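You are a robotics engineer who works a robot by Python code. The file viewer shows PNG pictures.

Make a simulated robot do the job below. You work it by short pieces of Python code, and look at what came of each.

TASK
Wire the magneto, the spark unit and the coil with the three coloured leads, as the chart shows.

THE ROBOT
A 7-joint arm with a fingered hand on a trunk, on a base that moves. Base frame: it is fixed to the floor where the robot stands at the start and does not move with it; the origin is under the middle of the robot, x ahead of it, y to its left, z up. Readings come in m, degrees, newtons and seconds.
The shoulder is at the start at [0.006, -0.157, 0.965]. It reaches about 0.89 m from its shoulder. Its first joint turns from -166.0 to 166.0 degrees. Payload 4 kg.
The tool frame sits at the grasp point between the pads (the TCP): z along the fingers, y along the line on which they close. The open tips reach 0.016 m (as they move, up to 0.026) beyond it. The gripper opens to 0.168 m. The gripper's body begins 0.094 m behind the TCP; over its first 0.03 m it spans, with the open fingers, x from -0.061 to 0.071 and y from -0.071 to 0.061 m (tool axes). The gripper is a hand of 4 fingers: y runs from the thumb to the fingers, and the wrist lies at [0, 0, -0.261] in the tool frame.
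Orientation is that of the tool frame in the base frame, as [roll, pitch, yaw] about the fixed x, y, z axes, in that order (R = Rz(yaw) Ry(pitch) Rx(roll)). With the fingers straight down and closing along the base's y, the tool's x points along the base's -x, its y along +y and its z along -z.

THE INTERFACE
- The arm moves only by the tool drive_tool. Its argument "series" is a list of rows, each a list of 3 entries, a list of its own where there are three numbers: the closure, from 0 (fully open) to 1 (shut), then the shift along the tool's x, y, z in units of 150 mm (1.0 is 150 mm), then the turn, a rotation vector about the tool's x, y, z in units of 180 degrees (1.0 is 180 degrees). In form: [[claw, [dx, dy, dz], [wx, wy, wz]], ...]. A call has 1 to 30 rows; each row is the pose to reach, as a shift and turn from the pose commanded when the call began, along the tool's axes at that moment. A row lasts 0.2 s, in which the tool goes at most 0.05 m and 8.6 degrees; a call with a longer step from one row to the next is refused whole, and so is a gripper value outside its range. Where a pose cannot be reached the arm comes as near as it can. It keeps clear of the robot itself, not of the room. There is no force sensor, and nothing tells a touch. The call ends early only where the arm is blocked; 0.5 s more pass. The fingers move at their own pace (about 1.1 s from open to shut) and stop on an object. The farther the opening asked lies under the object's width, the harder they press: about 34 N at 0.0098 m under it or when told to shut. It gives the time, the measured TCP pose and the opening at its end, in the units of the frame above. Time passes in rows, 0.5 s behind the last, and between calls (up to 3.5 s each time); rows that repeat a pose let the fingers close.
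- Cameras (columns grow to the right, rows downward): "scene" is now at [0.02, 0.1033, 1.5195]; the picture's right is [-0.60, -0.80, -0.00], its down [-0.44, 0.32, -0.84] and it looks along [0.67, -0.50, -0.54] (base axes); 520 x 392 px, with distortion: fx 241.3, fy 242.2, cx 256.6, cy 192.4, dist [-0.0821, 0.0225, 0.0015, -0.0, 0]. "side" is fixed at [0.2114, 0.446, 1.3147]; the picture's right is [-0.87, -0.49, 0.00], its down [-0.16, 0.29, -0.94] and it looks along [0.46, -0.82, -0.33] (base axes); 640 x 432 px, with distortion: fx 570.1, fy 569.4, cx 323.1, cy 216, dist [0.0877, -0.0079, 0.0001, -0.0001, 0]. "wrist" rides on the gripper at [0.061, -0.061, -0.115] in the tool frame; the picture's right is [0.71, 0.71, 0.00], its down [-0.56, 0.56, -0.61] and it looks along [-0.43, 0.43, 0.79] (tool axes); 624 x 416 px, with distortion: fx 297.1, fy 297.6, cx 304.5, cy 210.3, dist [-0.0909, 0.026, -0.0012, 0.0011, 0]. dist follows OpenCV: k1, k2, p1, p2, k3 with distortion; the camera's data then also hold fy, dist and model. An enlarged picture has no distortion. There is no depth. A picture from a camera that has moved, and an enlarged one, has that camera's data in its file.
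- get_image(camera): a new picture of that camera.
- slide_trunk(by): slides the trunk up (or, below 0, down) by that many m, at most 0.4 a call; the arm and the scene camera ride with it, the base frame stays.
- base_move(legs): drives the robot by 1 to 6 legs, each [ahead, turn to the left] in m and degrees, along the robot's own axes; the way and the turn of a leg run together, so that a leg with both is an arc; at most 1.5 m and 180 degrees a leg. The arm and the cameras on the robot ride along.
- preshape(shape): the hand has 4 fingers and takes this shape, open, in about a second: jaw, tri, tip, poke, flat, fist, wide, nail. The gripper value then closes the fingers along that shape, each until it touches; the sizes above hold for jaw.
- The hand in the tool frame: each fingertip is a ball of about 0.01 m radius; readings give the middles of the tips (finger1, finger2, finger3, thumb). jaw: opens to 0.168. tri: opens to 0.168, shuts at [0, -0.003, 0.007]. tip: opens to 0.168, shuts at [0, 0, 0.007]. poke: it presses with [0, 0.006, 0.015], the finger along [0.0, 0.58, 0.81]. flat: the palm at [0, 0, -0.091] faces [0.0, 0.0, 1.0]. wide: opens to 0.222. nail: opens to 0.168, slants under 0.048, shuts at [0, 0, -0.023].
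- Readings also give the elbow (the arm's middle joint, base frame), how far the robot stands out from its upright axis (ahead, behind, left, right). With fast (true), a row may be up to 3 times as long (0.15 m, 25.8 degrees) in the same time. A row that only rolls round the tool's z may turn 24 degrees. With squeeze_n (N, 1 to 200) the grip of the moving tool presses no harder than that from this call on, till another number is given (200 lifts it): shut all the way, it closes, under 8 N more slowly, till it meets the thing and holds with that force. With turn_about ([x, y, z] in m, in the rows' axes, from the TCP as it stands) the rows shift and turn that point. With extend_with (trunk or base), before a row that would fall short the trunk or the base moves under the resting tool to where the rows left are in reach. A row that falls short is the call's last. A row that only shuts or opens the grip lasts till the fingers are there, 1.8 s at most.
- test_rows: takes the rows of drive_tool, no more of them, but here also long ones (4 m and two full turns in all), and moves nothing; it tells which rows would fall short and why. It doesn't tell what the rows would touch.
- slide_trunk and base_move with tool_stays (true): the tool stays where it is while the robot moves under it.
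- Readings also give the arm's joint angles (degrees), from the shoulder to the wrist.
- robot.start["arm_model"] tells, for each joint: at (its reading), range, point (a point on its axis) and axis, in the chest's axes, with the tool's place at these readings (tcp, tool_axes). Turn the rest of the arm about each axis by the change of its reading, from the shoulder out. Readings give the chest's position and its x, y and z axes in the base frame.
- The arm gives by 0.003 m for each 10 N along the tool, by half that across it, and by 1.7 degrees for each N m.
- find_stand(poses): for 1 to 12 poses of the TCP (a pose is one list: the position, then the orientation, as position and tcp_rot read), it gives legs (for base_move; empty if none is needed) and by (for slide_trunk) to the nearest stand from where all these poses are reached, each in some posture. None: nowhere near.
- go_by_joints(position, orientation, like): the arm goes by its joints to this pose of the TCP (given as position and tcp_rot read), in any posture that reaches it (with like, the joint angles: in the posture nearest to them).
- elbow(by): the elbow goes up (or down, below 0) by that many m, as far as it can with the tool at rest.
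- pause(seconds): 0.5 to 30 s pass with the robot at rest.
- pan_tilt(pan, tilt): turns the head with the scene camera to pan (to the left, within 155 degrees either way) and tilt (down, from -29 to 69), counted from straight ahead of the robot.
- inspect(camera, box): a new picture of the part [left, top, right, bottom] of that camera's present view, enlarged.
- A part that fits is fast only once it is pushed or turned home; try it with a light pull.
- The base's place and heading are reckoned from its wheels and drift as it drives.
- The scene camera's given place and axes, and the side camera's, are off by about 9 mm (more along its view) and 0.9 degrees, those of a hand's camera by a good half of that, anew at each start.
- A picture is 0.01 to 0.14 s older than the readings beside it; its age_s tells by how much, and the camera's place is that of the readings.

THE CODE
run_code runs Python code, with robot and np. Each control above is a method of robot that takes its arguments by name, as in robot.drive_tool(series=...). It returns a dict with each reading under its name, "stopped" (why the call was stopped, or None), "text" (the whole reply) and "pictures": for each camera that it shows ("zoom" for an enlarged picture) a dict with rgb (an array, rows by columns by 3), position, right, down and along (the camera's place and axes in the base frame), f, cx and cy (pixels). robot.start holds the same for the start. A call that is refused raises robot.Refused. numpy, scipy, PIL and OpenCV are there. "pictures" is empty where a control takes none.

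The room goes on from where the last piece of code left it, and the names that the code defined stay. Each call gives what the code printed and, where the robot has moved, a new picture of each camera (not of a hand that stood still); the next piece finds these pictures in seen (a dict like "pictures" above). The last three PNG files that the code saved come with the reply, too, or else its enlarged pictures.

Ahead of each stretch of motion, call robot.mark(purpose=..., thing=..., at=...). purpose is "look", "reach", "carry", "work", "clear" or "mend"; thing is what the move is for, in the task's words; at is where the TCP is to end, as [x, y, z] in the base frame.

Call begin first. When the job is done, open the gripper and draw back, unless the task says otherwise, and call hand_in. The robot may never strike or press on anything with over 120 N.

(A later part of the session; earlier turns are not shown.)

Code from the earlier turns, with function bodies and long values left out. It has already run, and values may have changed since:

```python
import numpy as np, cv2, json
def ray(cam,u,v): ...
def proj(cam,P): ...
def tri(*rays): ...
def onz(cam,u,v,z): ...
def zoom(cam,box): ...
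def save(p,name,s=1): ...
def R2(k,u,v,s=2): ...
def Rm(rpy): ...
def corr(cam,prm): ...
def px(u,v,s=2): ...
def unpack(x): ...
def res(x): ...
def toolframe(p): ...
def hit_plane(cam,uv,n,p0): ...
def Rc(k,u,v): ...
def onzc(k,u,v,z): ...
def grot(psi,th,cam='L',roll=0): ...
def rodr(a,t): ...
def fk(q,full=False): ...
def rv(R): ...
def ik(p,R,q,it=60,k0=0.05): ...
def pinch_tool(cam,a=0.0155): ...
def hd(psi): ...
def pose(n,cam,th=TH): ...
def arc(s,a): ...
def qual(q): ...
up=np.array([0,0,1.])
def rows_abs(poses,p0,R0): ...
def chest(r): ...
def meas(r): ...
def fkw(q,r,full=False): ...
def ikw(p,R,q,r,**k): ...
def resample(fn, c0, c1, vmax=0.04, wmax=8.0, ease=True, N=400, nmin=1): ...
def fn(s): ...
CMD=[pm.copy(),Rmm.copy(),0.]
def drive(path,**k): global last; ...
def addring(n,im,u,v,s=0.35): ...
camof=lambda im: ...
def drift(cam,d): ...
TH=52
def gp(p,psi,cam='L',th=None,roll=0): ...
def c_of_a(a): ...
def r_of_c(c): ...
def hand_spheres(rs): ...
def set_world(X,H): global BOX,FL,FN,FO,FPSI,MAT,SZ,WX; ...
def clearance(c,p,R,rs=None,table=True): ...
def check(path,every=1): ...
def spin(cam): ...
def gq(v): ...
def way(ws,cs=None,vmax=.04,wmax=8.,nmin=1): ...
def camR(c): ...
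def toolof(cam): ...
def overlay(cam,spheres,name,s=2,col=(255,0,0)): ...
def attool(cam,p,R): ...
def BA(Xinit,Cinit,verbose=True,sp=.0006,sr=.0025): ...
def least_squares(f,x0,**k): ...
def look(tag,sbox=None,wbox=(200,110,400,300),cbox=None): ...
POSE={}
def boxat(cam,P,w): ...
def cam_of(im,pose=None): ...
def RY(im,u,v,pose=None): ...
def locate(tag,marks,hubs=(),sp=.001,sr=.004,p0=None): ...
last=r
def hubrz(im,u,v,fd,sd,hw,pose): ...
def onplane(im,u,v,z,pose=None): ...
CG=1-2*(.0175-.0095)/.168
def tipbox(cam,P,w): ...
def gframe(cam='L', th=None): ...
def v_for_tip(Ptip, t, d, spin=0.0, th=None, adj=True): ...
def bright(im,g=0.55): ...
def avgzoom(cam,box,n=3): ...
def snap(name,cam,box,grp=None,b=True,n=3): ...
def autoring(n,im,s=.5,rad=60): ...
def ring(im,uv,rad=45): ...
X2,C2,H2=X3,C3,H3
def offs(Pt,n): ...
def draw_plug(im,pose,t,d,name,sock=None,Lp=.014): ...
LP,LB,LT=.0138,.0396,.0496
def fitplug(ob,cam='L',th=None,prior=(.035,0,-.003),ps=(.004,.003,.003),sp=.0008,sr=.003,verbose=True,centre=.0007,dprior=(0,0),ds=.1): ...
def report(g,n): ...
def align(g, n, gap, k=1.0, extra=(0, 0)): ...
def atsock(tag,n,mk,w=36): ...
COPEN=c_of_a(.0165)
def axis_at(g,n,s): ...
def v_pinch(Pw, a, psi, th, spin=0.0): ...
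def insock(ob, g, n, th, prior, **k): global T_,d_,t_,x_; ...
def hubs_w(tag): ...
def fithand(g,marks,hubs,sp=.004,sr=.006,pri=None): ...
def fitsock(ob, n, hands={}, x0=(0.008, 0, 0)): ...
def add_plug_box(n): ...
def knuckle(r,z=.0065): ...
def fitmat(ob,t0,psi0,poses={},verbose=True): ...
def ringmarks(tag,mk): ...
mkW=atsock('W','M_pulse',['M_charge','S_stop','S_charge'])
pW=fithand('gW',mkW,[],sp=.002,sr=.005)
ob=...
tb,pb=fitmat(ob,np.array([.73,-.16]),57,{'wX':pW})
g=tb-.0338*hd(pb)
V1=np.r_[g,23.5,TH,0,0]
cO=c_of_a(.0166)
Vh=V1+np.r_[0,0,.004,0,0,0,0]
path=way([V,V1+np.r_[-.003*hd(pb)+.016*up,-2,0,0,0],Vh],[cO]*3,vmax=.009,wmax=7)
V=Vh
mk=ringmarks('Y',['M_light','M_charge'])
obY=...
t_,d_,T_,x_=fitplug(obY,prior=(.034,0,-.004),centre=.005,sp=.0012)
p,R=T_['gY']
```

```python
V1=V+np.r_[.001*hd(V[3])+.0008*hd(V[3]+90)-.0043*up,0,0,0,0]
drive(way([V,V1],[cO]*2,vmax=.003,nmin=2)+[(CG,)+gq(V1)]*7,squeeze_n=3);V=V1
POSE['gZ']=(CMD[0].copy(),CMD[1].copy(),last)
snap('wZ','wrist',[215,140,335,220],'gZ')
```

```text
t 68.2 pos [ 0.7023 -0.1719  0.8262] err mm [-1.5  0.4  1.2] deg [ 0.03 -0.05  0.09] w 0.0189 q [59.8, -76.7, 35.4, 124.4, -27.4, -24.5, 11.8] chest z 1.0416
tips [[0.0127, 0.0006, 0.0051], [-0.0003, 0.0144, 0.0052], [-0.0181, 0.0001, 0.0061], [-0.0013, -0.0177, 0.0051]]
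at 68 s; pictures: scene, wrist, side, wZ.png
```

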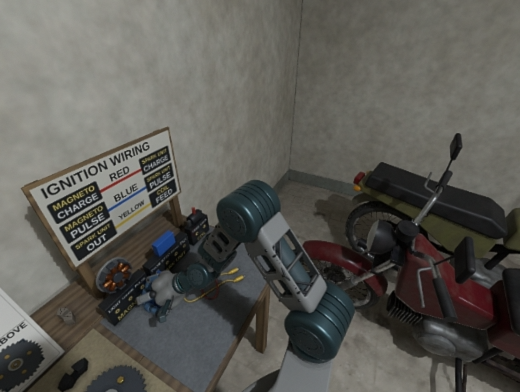

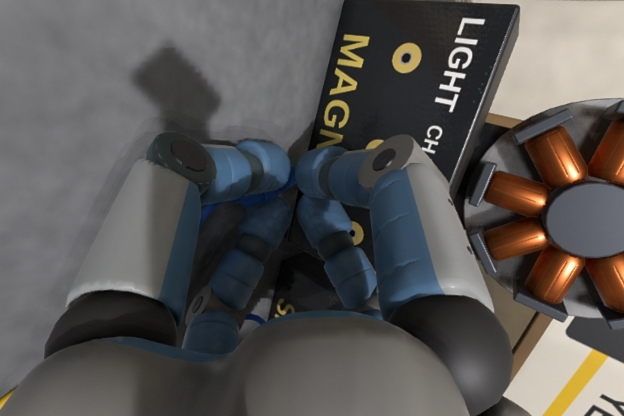

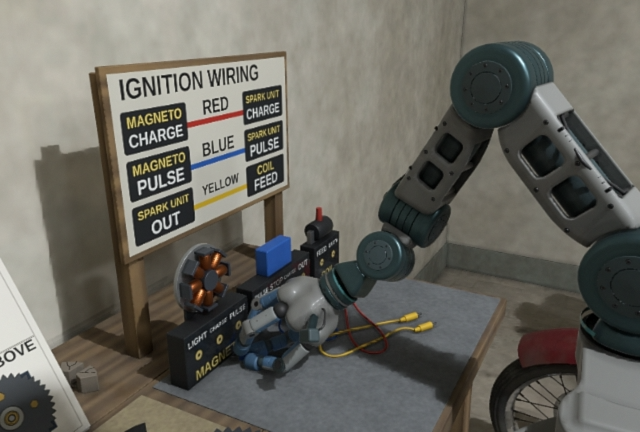

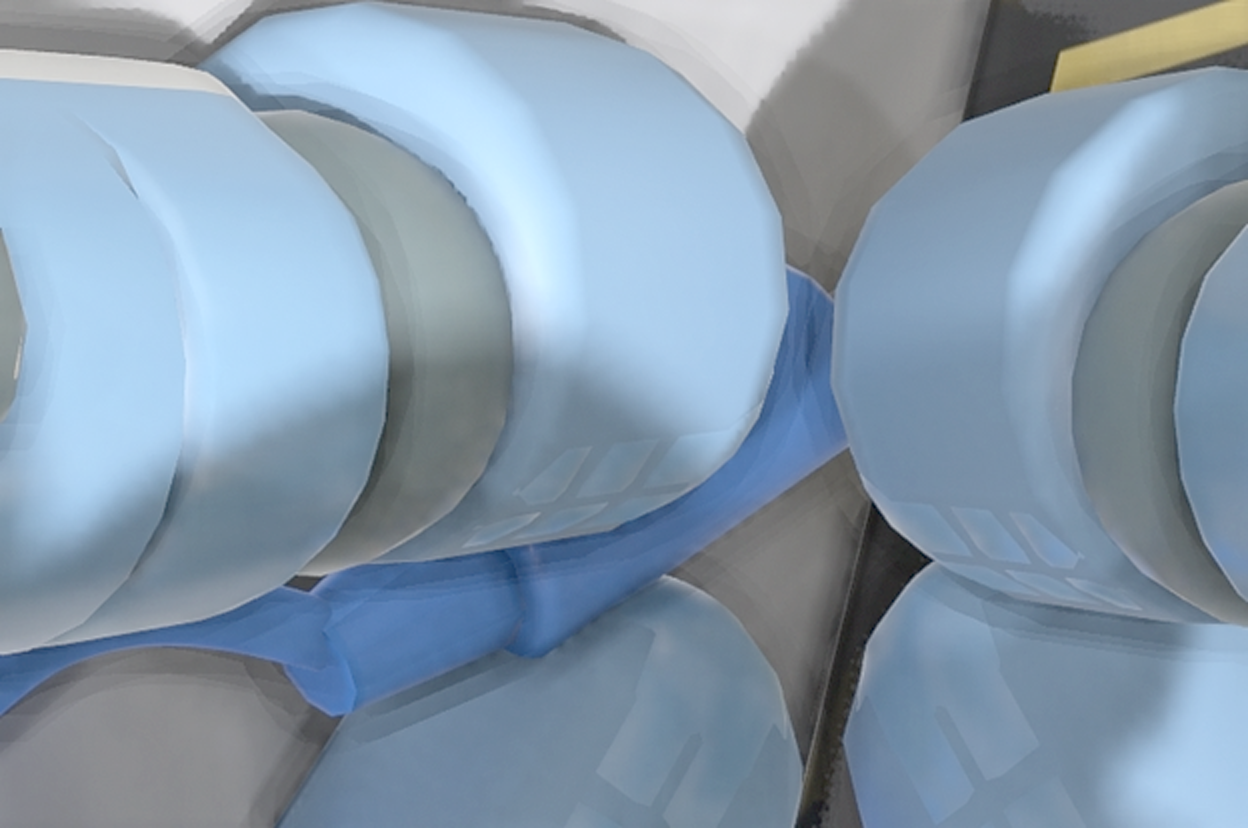

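```python
G=gframe('L');t_=pinch_tool('L')+G@np.array([.0352,.0002,-.001]);d_=G@np.array([1.,0,0])
Vs=v_for_tip(X2['M_pulse']-.0065*FN,t_,d_)+np.r_[0.0003,.0006,-.0008,0,0,0,0]
robot.mark(purpose='carry',thing='blue lead to magneto PULSE',at=list(map(float,gq(Vs)[0])))
V2=V+[-.001,-.0005,.011,0,0,0,0]
r=drive(way([V,V2],[CG]*2,vmax=.004,nmin=3));V=V2
POSE['gZ2']=(CMD[0].copy(),CMD[1].copy(),last)
snap('wZ2','wrist',[215,140,335,220],'gZ2')
def held(r): 
    t=np.array(r['fingertips']);return min(np.hypot(*t[2,:2]),np.hypot(*t[3,:2]))>.0168
if held(r):
    p2=way([V,np.r_[.6945,-.184,.840,9,TH,0,0],Vs],[CG]*3,vmax=.009,wmax=5)
    print([clearance(*x)[0][0] for x in p2])
    drive(p2);V=Vs
    mkW=atsock('W2','M_pulse',['M_charge','S_stop','S_charge'])
```

```text
t 69.4 pos [ 0.7026 -0.1718  0.8354] err mm [-0.2  1.  -0.6] deg [ 0.13 -0.06 -0.01] w 0.0186 q [59.7, -76.7, 33.2, 125.1, -27.0, -23.2, 12.8] chest z 1.0415
tips [[0.0127, 0.0006, 0.0051], [-0.0003, 0.0144, 0.0052], [-0.0193, 0.0003, 0.0062], [-0.0013, -0.0177, 0.0051]]
[np.float64(10.1), np.float64(12.7), np.float64(14.4), np.float64(15.4), np.float64(15.2), np.float64(14.7)]
t 71.1 pos [ 0.7004 -0.1874  0.8644] err mm [-0.3  1.6  0.2] deg [0.18 0.04 0.06] w 0.0184 q [51.4, -88.9, 21.3, 135.7, 9.7, -28.1, 56.5] chest z 1.0421
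tips [[0.0127, 0.0006, 0.0051], [-0.0003, 0.0144, 0.0052], [-0.0193, 0.0003, 0.0062], [-0.0013, -0.0177, 0.0051]]
M_charge wW2m0 [618.9 415.8] off [-2.3 -2.8] axes [61.3 83.4]
S_stop wW2m1 [623.3 410.6] off [-0.4  1. ] axes [24.7 49.8]
none S_charge wW2m2
at 71 s; pictures: scene, wrist, side, wZ2.png, sW2.png, wW2.png
```

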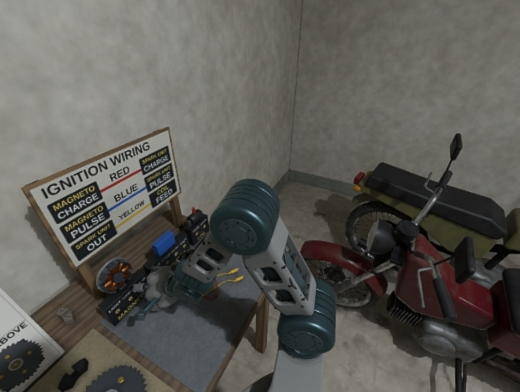

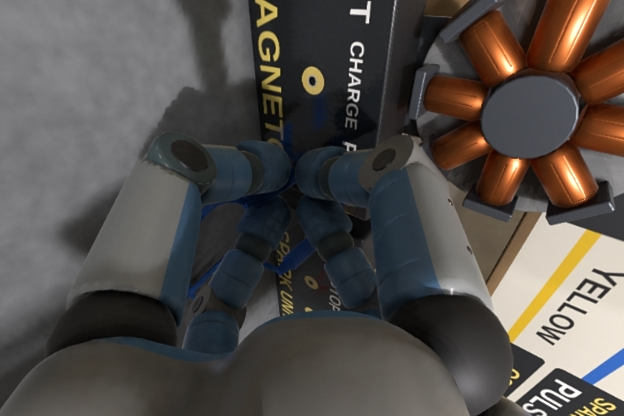

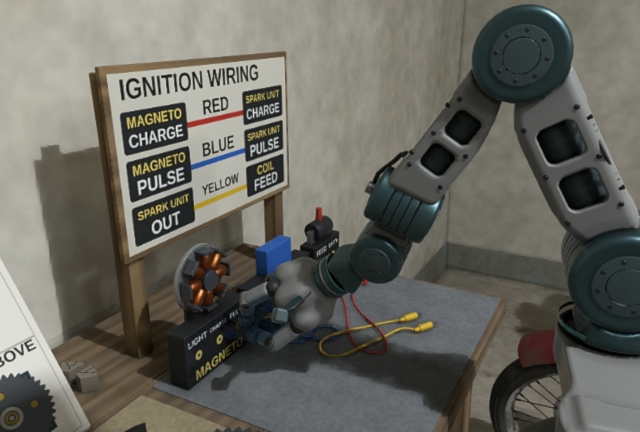

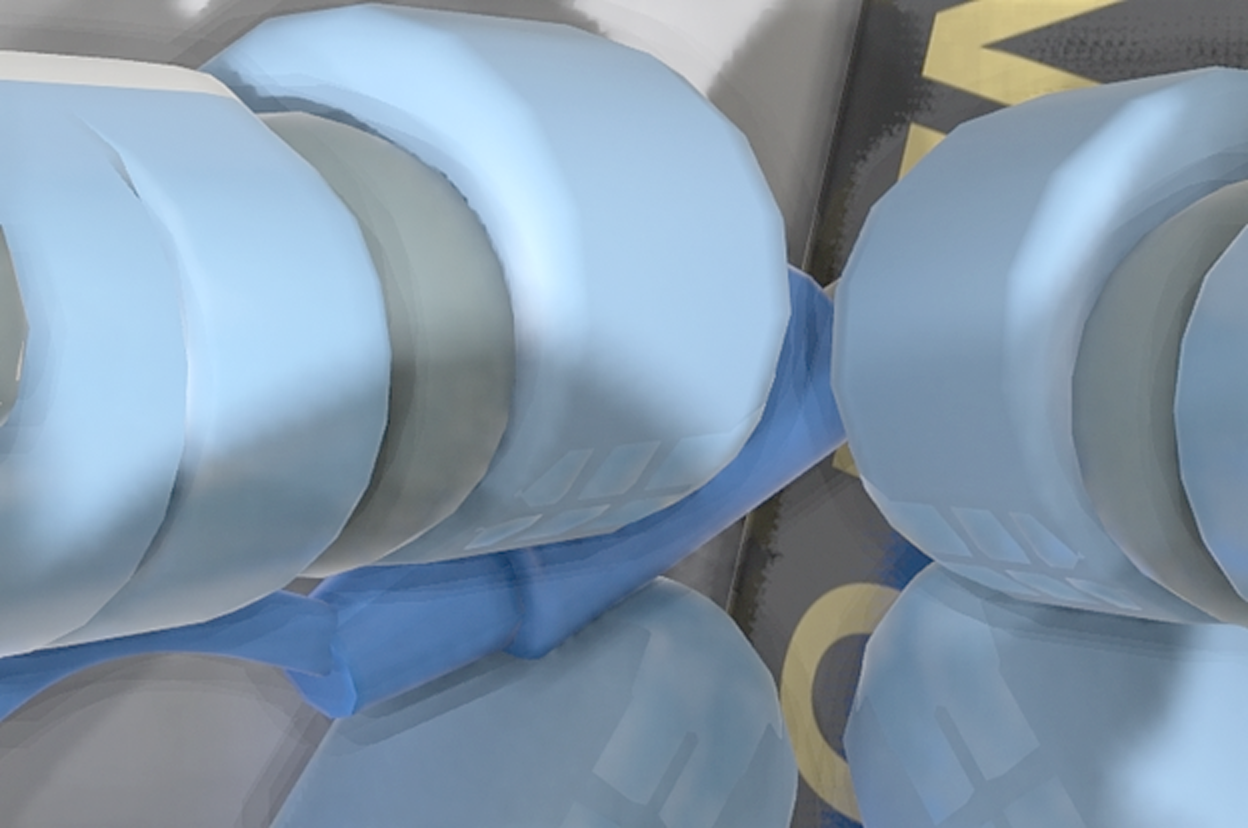

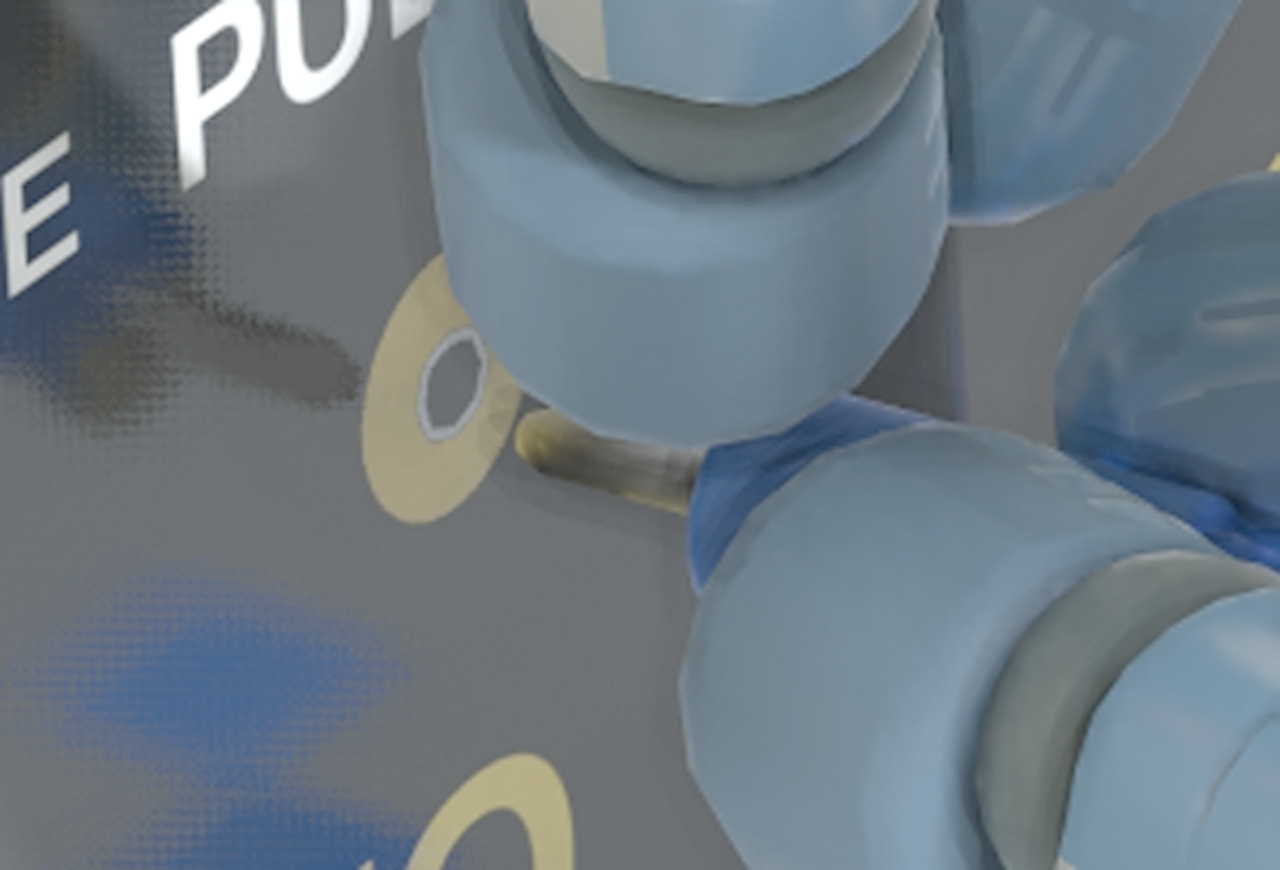

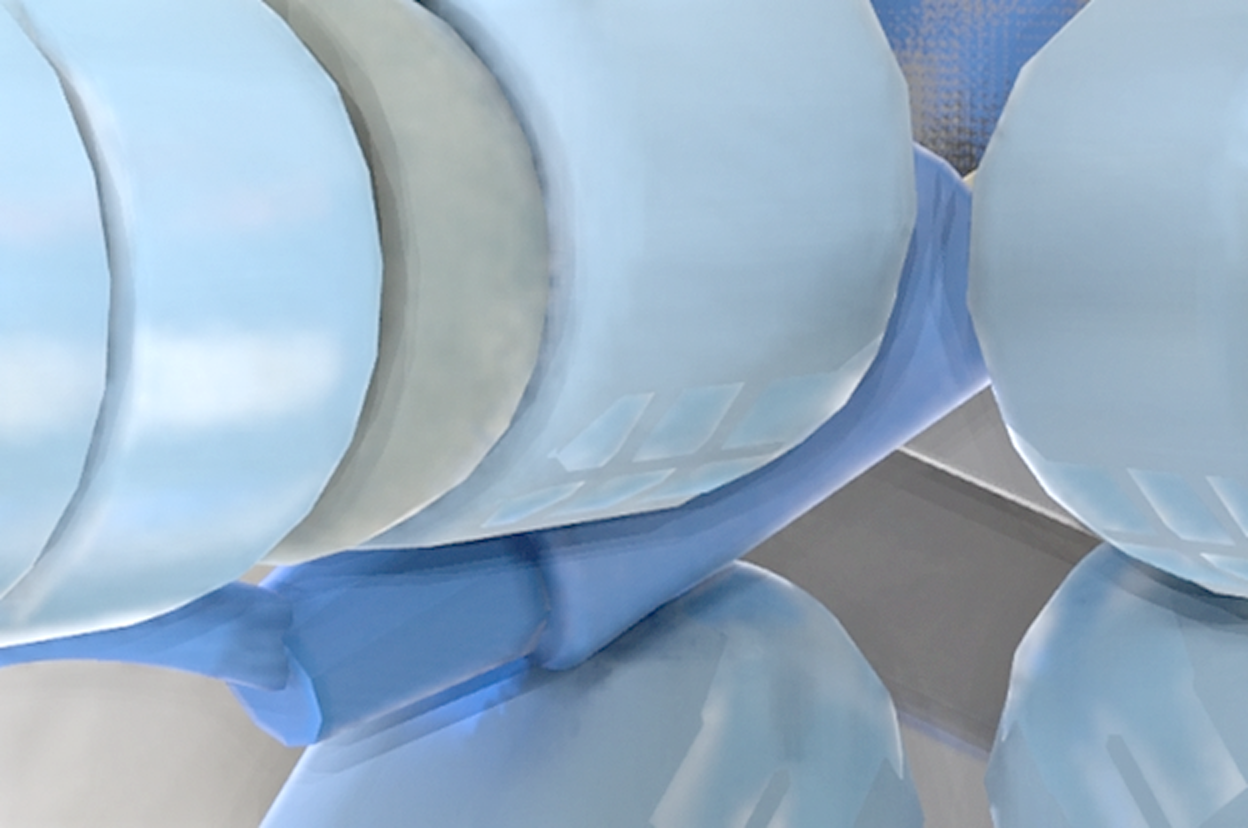

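```python
def up2(im,P): return (proj(cam_of(im),P)+.5)*2-.5
print('socket in side',up2('sW2',X2['M_pulse']))
du=up2('sW2',X2['M_pulse'])[0]-np.array([453,384]);print(du)
def S(g,im,L,du): return [(g,im,k,u+du[0],v+du[1],s) for k,u,v,s in L]
obW=S('gW2','sW2',[('tip',524,437,.25),('pin',548,477,.15),('pin',686,514,.15),('pin',548,409,.2),('frim',689,520,.2),('frim',692,575,.2),('frim',708,450,.2),('edge',855,394,.2),('edge',925,418,.2)],du)
obW+=[('gW2','wW2',k,u,v,s) for k,u,v,s in [('edge',988,384,.12),('edge',745,556,.12),('frim',916,143,.2),('frim',965,180,.2),('pin',966,175,.2),('back',268,680,.8),('rrim',556,620,.4),('rrim',560,668,.3)]]+mkW
t_,d_,T_,x_=fitplug(obW,prior=(.035,0,-.001),sp=.001)
report('gW2','M_pulse')
draw_plug('wW2',T_['gW2'],t_,d_,'d1.png','M_pulse');draw_plug('sW2',T_['gW2'],t_,d_,'d2.png','M_pulse')
```

```text
socket in side [[444.0862 379.6266]]
[-8.9138 -4.3734]
tip fwd/left/up mm [35.52  1.36 -0.6 ] +- [0.54 0.53 0.5 ] yaw,pitch [2.2 1.1] +- [0.8 0.7]
gW2 dev [ 0.83 -0.32 -0.21] [-0.01  0.08 -0.11]
res [-0.6 -1.  -0.4 -1.1 -1.8  0.8  0.1  1.1  0.8 -0.2 -0.2  1.  -0.1  0.3 -0.1  0.2  0.1 -2.4 -1.1  0.3  0.5  0.5  0.2]
tip from M_pulse fwd/left/up [-5.08  1.35 -0.67] dir left/up deg [2.1 1.1]
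at 71 s; pictures: d1.png, d2.png
```

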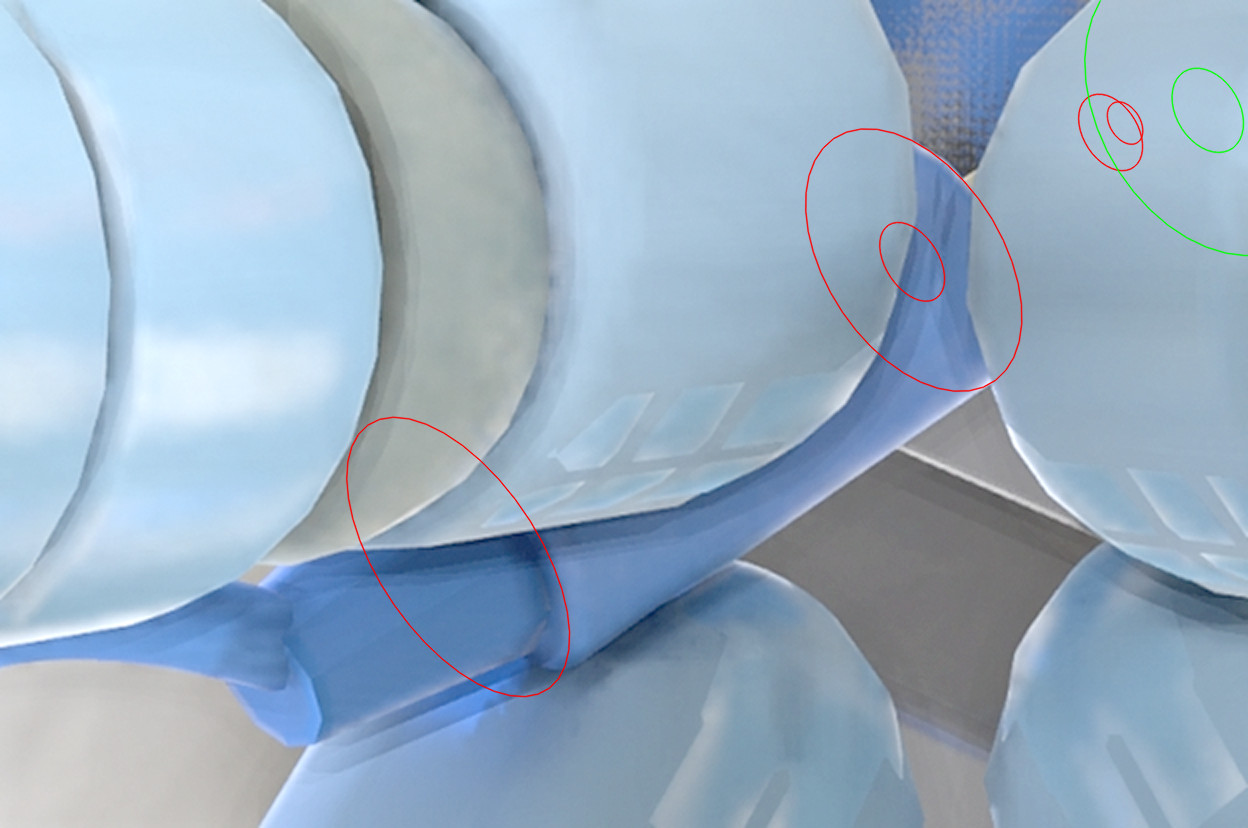

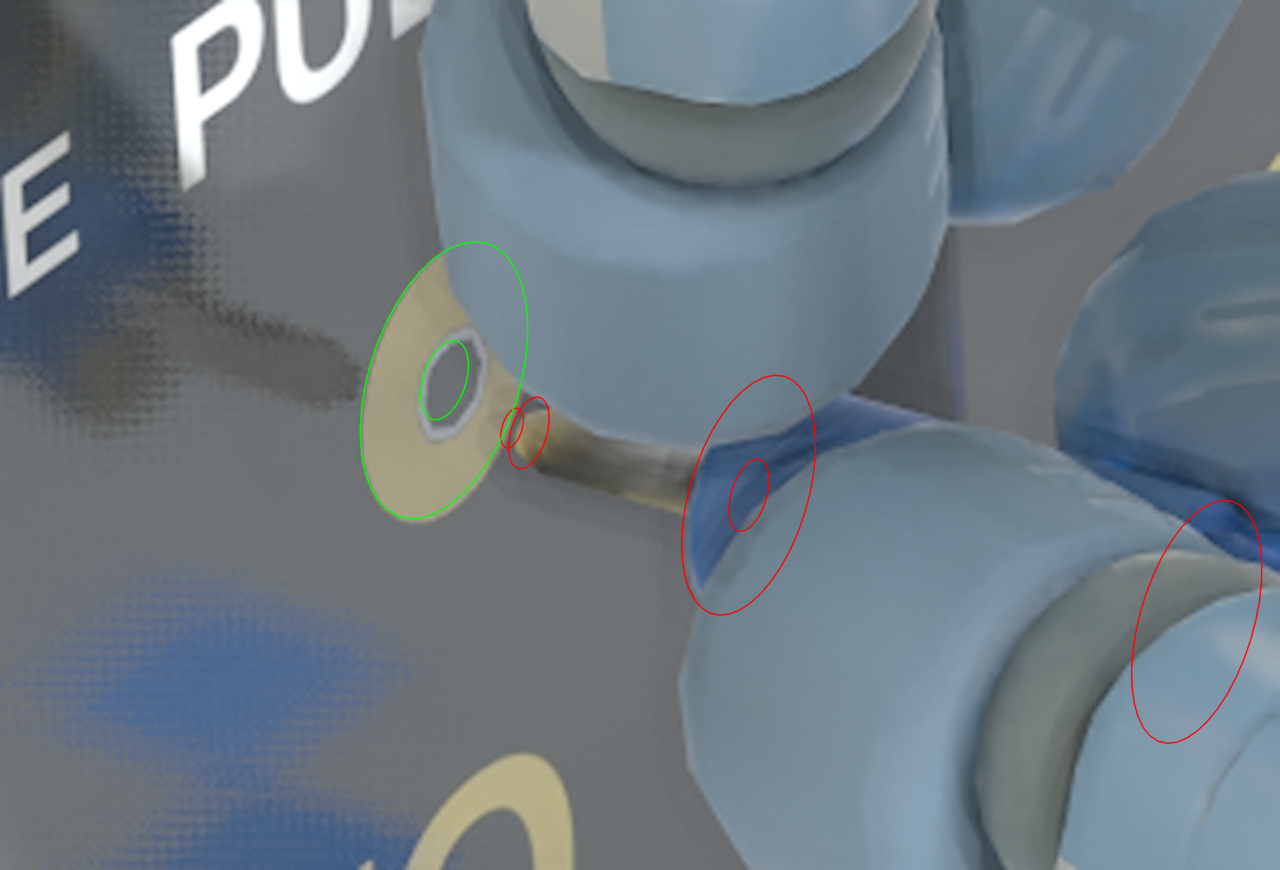

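```python
Vn=align('gW2','M_pulse',.0008,k=.8);print(V,Vn)
path=way([V,Vn-np.r_[.002*FN,0,0,0,0],Vn],[CG]*3,vmax=.003,nmin=2);print(len(path),clearance(*path[-1]))
robot.mark(purpose='work',thing='blue lead into magneto PULSE',at=list(map(float,gq(Vn+np.r_[.005*FN,0,0,0,0])[0])))
drive(path);V=Vn
mkW=atsock('W3','M_pulse',['M_charge','S_stop'])
```

```text
[ 0.6967 -0.1891  0.8477  1.1454 52.      0.      0.    ] [ 0.7009 -0.1893  0.8489 -0.5362 51.1567  0.      0.    ]
3 ((np.float64(9.8), 'mag', 'tip0'), (np.float64(39.1), 'tip2'))
t 72.2 pos [ 0.7039 -0.1867  0.8643] err mm [-1.3  2.6 -1.1] deg [ 0.28  0.1  -0.01] w 0.0184 q [50.0, -89.0, 21.0, 134.9, 12.1, -25.6, 59.6] chest z 1.0421
tips [[0.0127, 0.0006, 0.0051], [-0.0003, 0.0144, 0.0052], [-0.0193, 0.0003, 0.0062], [0.0003, -0.0165, 0.0056]]
M_charge wW3m0 [637.8 419.5] off [ 6.2 -0.7] axes [60.5 85.8]
S_stop wW3m1 [639.8 413.9] off [7.8 2.2] axes [23.4 50.1]
at 72 s; pictures: scene, wrist, side, sW3.png, wW3.png
```

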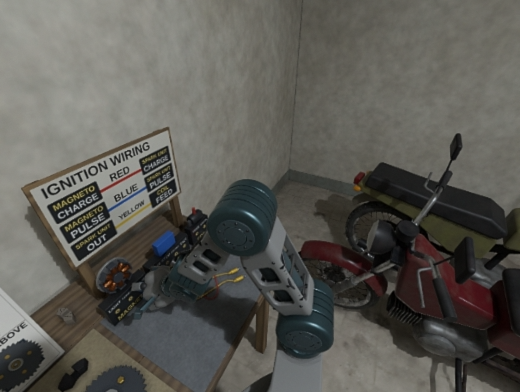

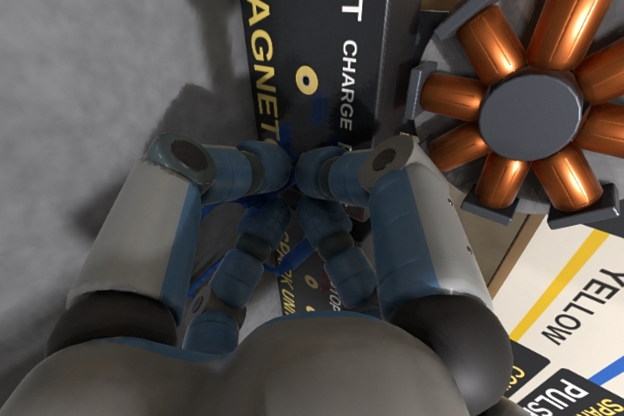

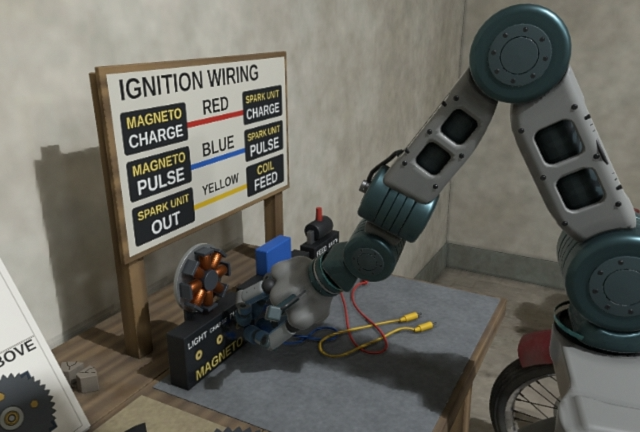

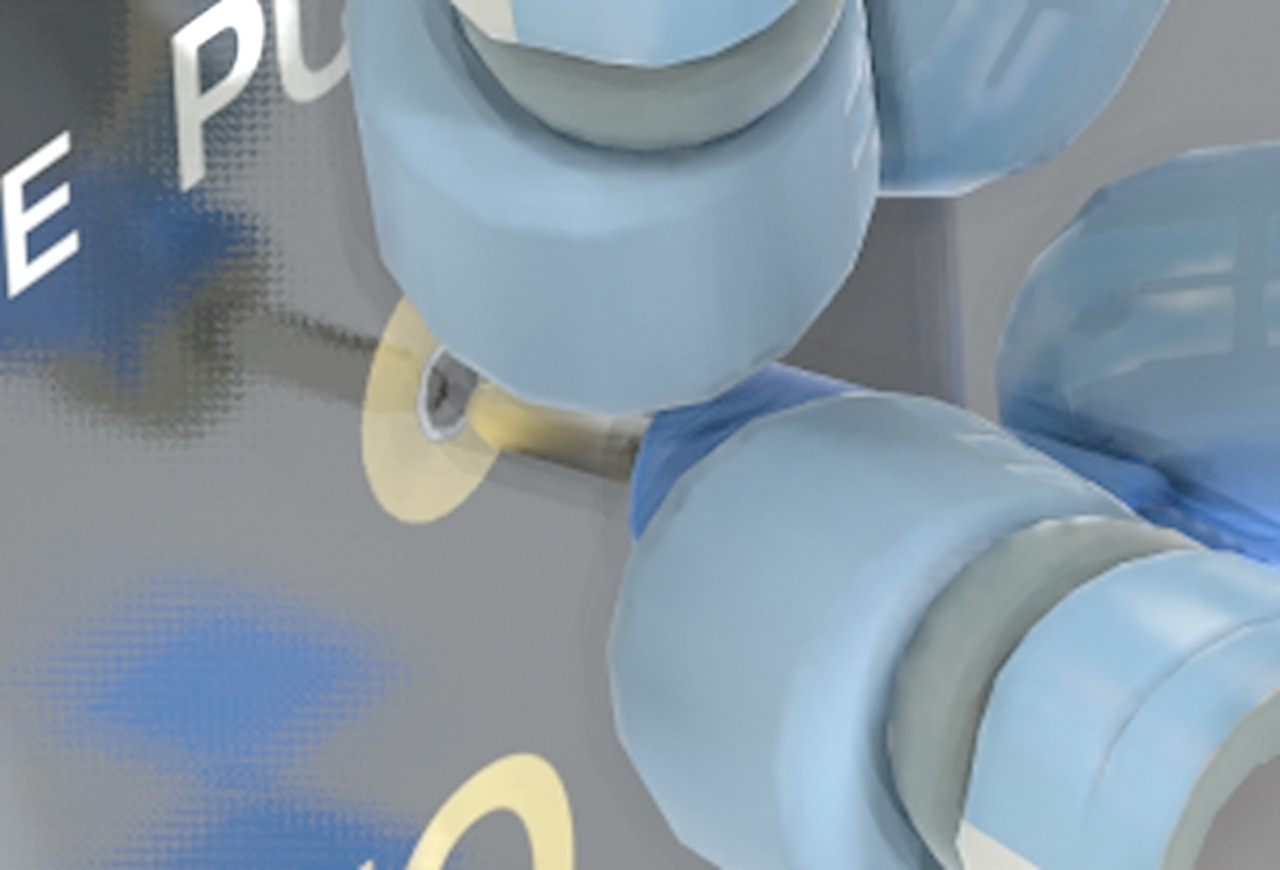

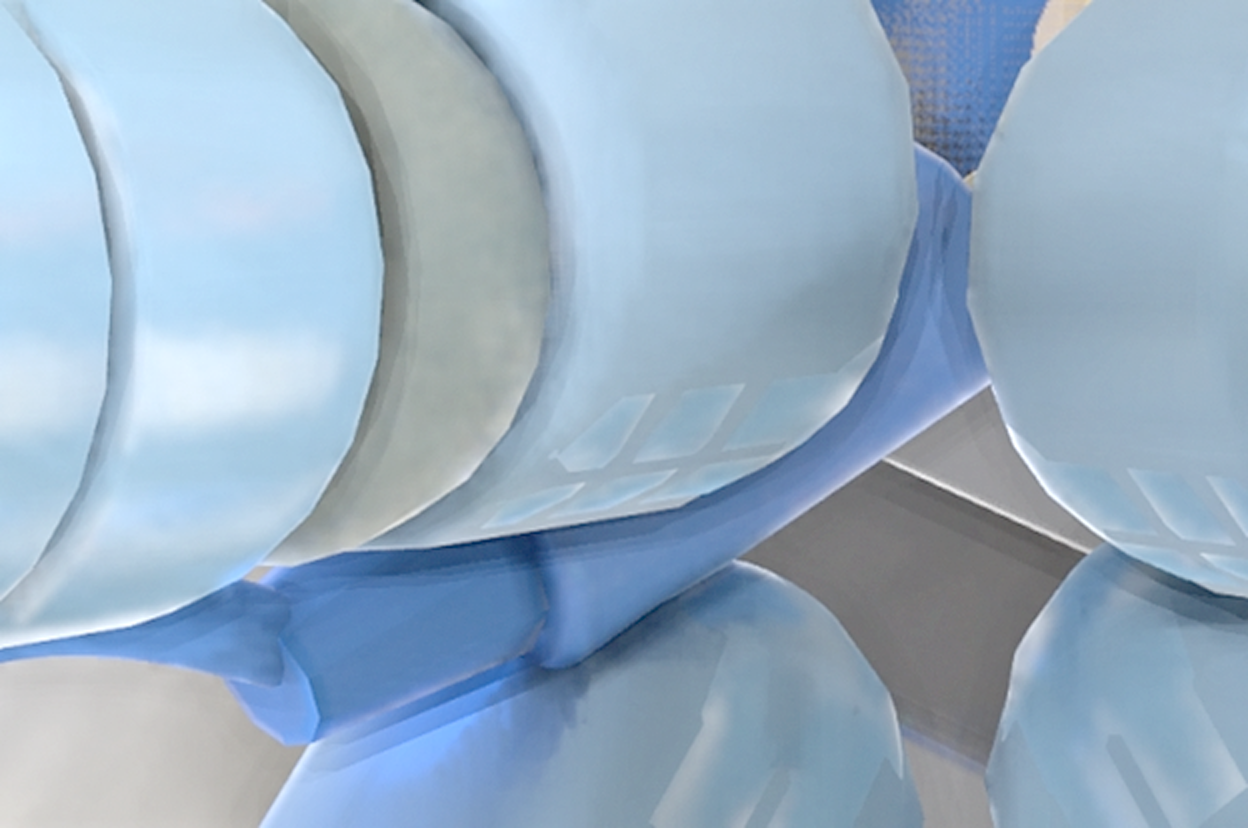

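```python
ob3=S('gW3','sW3',[('tip',476,411,.25),('pin',502,451,.15),('pin',628,481,.15),('frim',631,490,.2),('frim',634,535,.2),('frim',652,415,.2),('edge',780,363,.2),('edge',855,390,.2)],du)
ob3+=[('gW3','wW3',k,u,v,s) for k,u,v,s in [('edge',988,384,.12),('edge',745,556,.12),('frim',916,143,.2),('frim',965,180,.2),('pin',966,175,.2),('back',268,680,.8)]]+mkW
t_,d_,T_,x_=fitplug(obW+ob3,prior=(.035,0,-.001),sp=.001)
report('gW2','M_pulse');report('gW3','M_pulse')
```

```text
tip fwd/left/up mm [35.73  1.1  -0.83] +- [0.45 0.42 0.4 ] yaw,pitch [1.8 0.7] +- [0.6 0.5]
gW2 dev [ 0.7  -0.31 -0.18] [ 0.01  0.07 -0.08]
gW3 dev [ 0.23 -0.16 -0.89] [ 0.11  0.06 -0.17]
res [-0.4 -0.9 -0.5 -1.  -1.7  0.6 -0.   0.8  0.7 -0.3 -0.4  0.8 -0.3 -0.   0.2 -0.1 -0.1 -3.  -1.3  0.3  0.3  0.4  0.1 -0.3 -1.3  0.1 -1.9  0.8 -0.1  1.2  0.1
 -1.2 -0.4  0.8 -0.3 -0.   0.2 -0.1 -0.1  0.3  0.6  0.6  0.6]
tip from M_pulse fwd/left/up [-4.98  1.12 -0.84] dir left/up deg [1.7 0.7]
tip from M_pulse fwd/left/up [-1.18 -0.09 -0.89] dir left/up deg [-0.1 -0.2]
at 72 s; pictures: none, as the robot has not moved
```

```python
Va=V+np.r_[.0005*FN+.0001*FL+.0009*up,0,0,0,0];Vn=Va+np.r_[.0068*FN,0,0,0,0]
path=[(CG,)+gq(Va)]+way([Va,Vn],[CG]*2,vmax=.0018);print(len(path),clearance(*path[-1]))
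drive(path);V=Vn
mkW=atsock('W4','M_pulse',['M_charge','S_stop'])
```

```text
6 ((np.float64(2.5), 'mag', 'tip0'), (np.float64(40.0), 'tip2'))
t 73.8 pos [ 0.7108 -0.1893  0.8661] err mm [-1.7 -0.2 -0.2] deg [ 0.24  0.23 -0.06] w 0.0184 q [49.6, -88.1, 21.3, 133.8, 11.7, -24.8, 58.9] chest z 1.0421
tips [[0.0127, 0.0006, 0.0051], [-0.0003, 0.0144, 0.0052], [-0.0193, 0.0003, 0.0062], [0.0003, -0.0165, 0.0056]]
M_charge wW4m0 [671.8 400.5] off [ 22.3 -11. ] axes [60.  87.3]
S_stop wW4m1 [658.1 389.3] off [16.7 -9.7] axes [22.8 50.4]
at 74 s; pictures: scene, wrist, side, sW4.png, wW4.png
```

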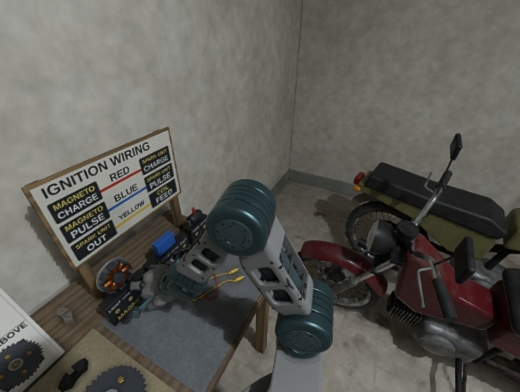

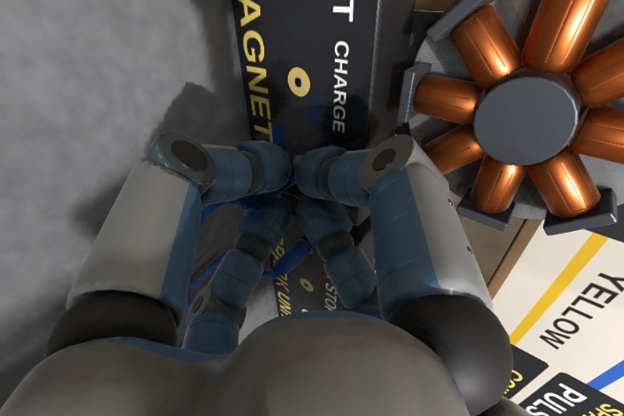

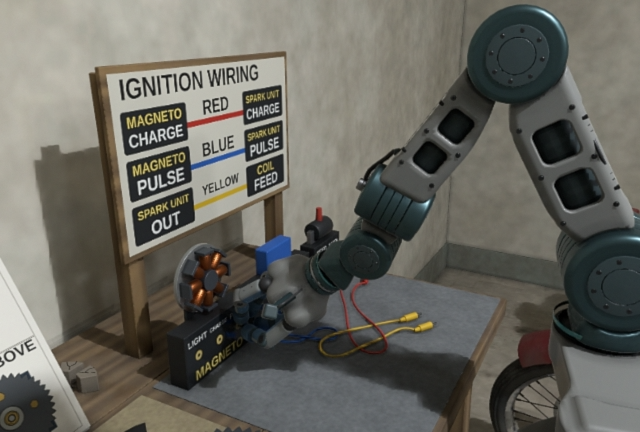

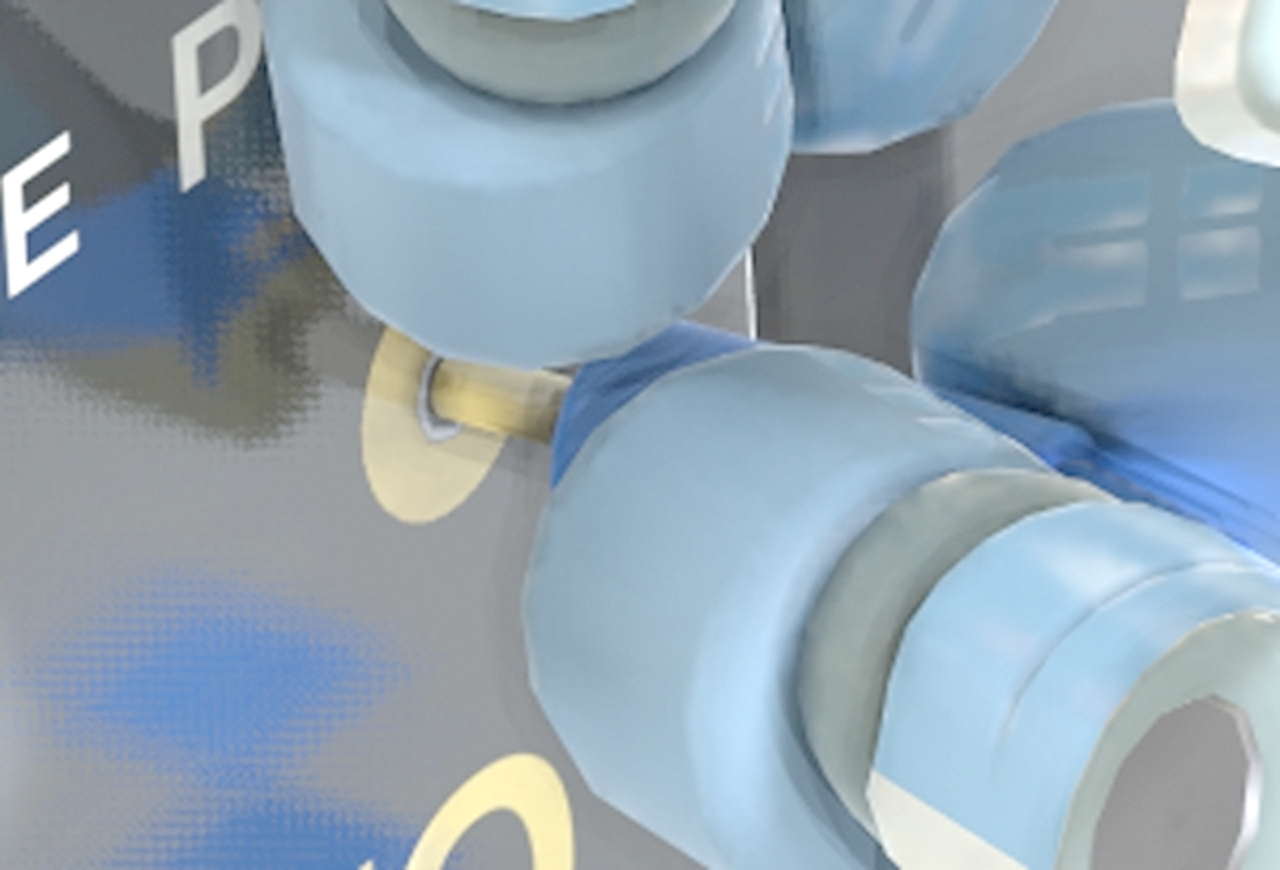

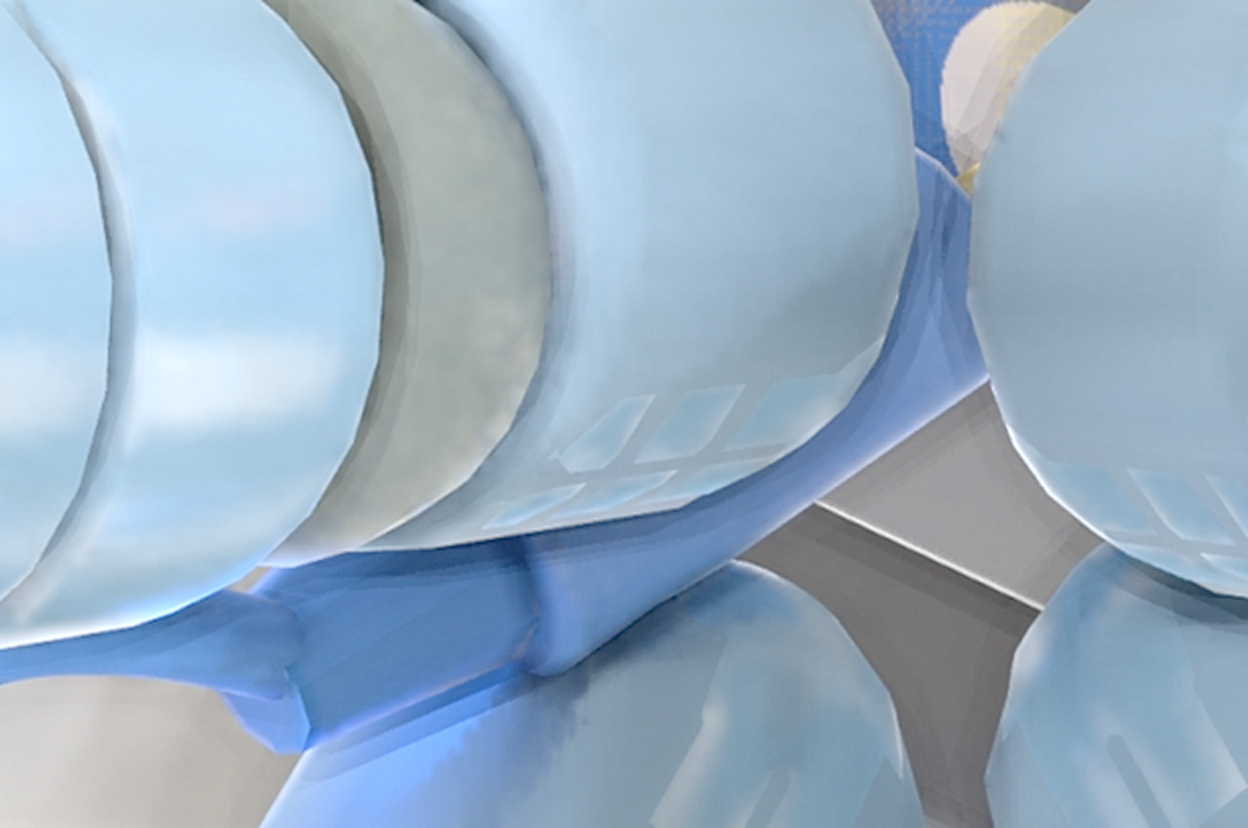

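```python
ob4=S('gW4','sW4',[('pin',505,434,.15),('pin',550,443,.15),('pin',565,376,.15),('frim',554,440,.2),('frim',556,482,.2),('frim',580,368,.2),('edge',685,321,.2),('edge',755,342,.2)],du)
ob4+=[('gW4','wW4',k,u,v,s) for k,u,v,s in [('edge',988,380,.12),('edge',745,555,.12),('frim',916,147,.2),('frim',958,180,.2),('pin',966,172,.2),('back',255,690,.8)]]+mkW
t_,d_,T_,x_=fitplug(ob4,prior=(.0352,.001,-.0008),ps=(.001,.001,.001),sp=.0015)
report('gW4','M_pulse')
Vr=np.r_[X2['M_pulse']-.0420*FN-.0004*FL,0,0,0,0];Vr[2]=.8388;Vr[3]=1.;Vr[4]=62
w1=V+np.r_[-.009*FN-.001*up,0,2,0,0]
path=[(COPEN,)+gq(V+np.r_[-.0012*FN,0,0,0,0]),(COPEN,)+gq(V+np.r_[-.003*FN,0,0,0,0])]+way([V+np.r_[-.003*FN,0,0,0,0],w1,Vr],[COPEN]*3,vmax=.006,wmax=4)
check(path);print(V,Vr)
```

```text
tip fwd/left/up mm [35.52  1.34 -0.81] +- [0.46 0.52 0.5 ] yaw,pitch [2.4 0.9] +- [1.3 1.2]
gW4 dev [-1.96 -0.61 -0.94] [ 0.06  0.02 -0.16]
res [-0.2 -1.4 -0.4  0.8 -0.5  0.6 -0.5 -0.8 -0.9  0.5 -0.5 -0.3  0.1 -0.3 -0.3  0.1  0.5  0.6  0.4]
tip from M_pulse fwd/left/up [ 3.73 -0.17  0.  ] dir left/up deg [0.5 0. ]
0 0.84 [ 0.711 -0.189  0.866] ((np.float64(0.9), 'mag', 'tip0'), (np.float64(36.8), 'tip2'))
1 0.84 [ 0.71  -0.189  0.866] ((np.float64(2.7), 'mag', 'tip0'), (np.float64(36.8), 'tip2'))
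2 0.84 [ 0.707 -0.189  0.866] ((np.float64(5.3), 'mag', 'tip0'), (np.float64(36.7), 'tip2'))
3 0.84 [ 0.702 -0.189  0.865] ((np.float64(10.4), 'mag', 'tip0'), (np.float64(35.4), 'tip2'))
4 0.84 [ 0.699 -0.19   0.862] ((np.float64(13.9), 'mag', 'tip0'), (np.float64(31.9), 'dist2'))
5 0.84 [ 0.698 -0.19   0.858] ((np.float64(16.4), 'mag', 'tip0'), (np.float64(26.1), 'kn2'))
6 0.84 [ 0.697 -0.19   0.856] ((np.float64(17.4), 'mag', 'tip0'), (np.float64(22.5), 'kn2'))
every row is in reach
[ 0.7082 -0.1891  0.8498 -0.5362 51.1567  0.      0.    ] [ 0.6961 -0.1899  0.8388  1.     62.      0.      0.    ]
at 74 s; pictures: scene, wrist, side
```

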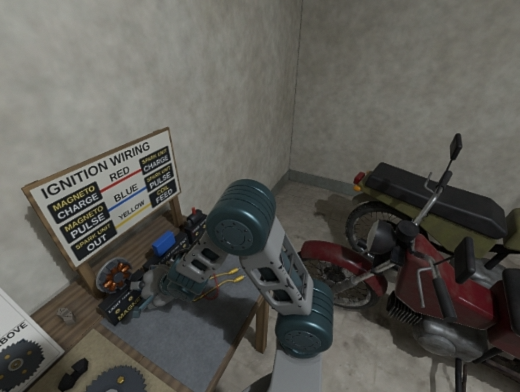

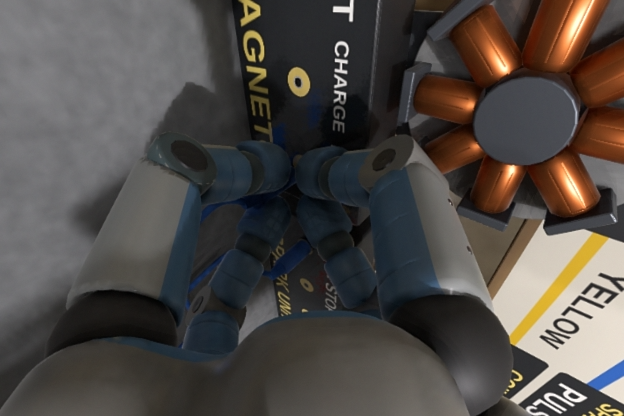

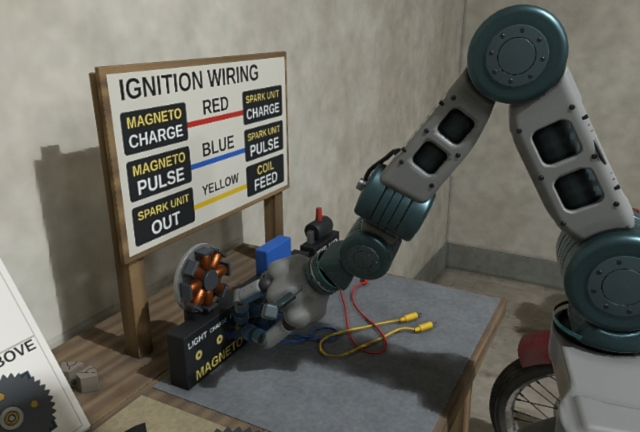

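```python
Vn=V+np.r_[-.0125*FN-.004*up-.0003*FL,1,6,0,0]
path=[(COPEN,)+gq(V)]*2+way([V,Vn],[COPEN]*2,vmax=.006,wmax=4)
robot.mark(purpose='reach',thing='boot of the blue plug in magneto PULSE',at=list(map(float,gq(Vr)[0])))
drive(path);V=Vn
mkW=atsock('W5','M_pulse',['M_charge','S_stop'],w=44)
```

```text
t 75.9 pos [ 0.6986 -0.1889  0.8633] err mm [0.3 0.7 0.7] deg [-0.05  0.22  0.03] w 0.0277 q [52.1, -92.7, 24.6, 138.5, 15.9, -38.0, 63.2] chest z 1.0421
tips [[0.0223, -0.0002, 0.0064], [0.0001, 0.0234, 0.0073], [-0.0236, 0.0005, 0.0061], [0.0005, -0.0239, 0.0071]]
M_charge wW5m0 [631.5 419.7] off [ 3.9 -1. ] axes [63.9 81.1]
S_stop wW5m1 [629.6 400.8] off [ 2.8 -4.4] axes [26.  49.3]
at 76 s; pictures: scene, wrist, side, sW5.png, wW5.png
```

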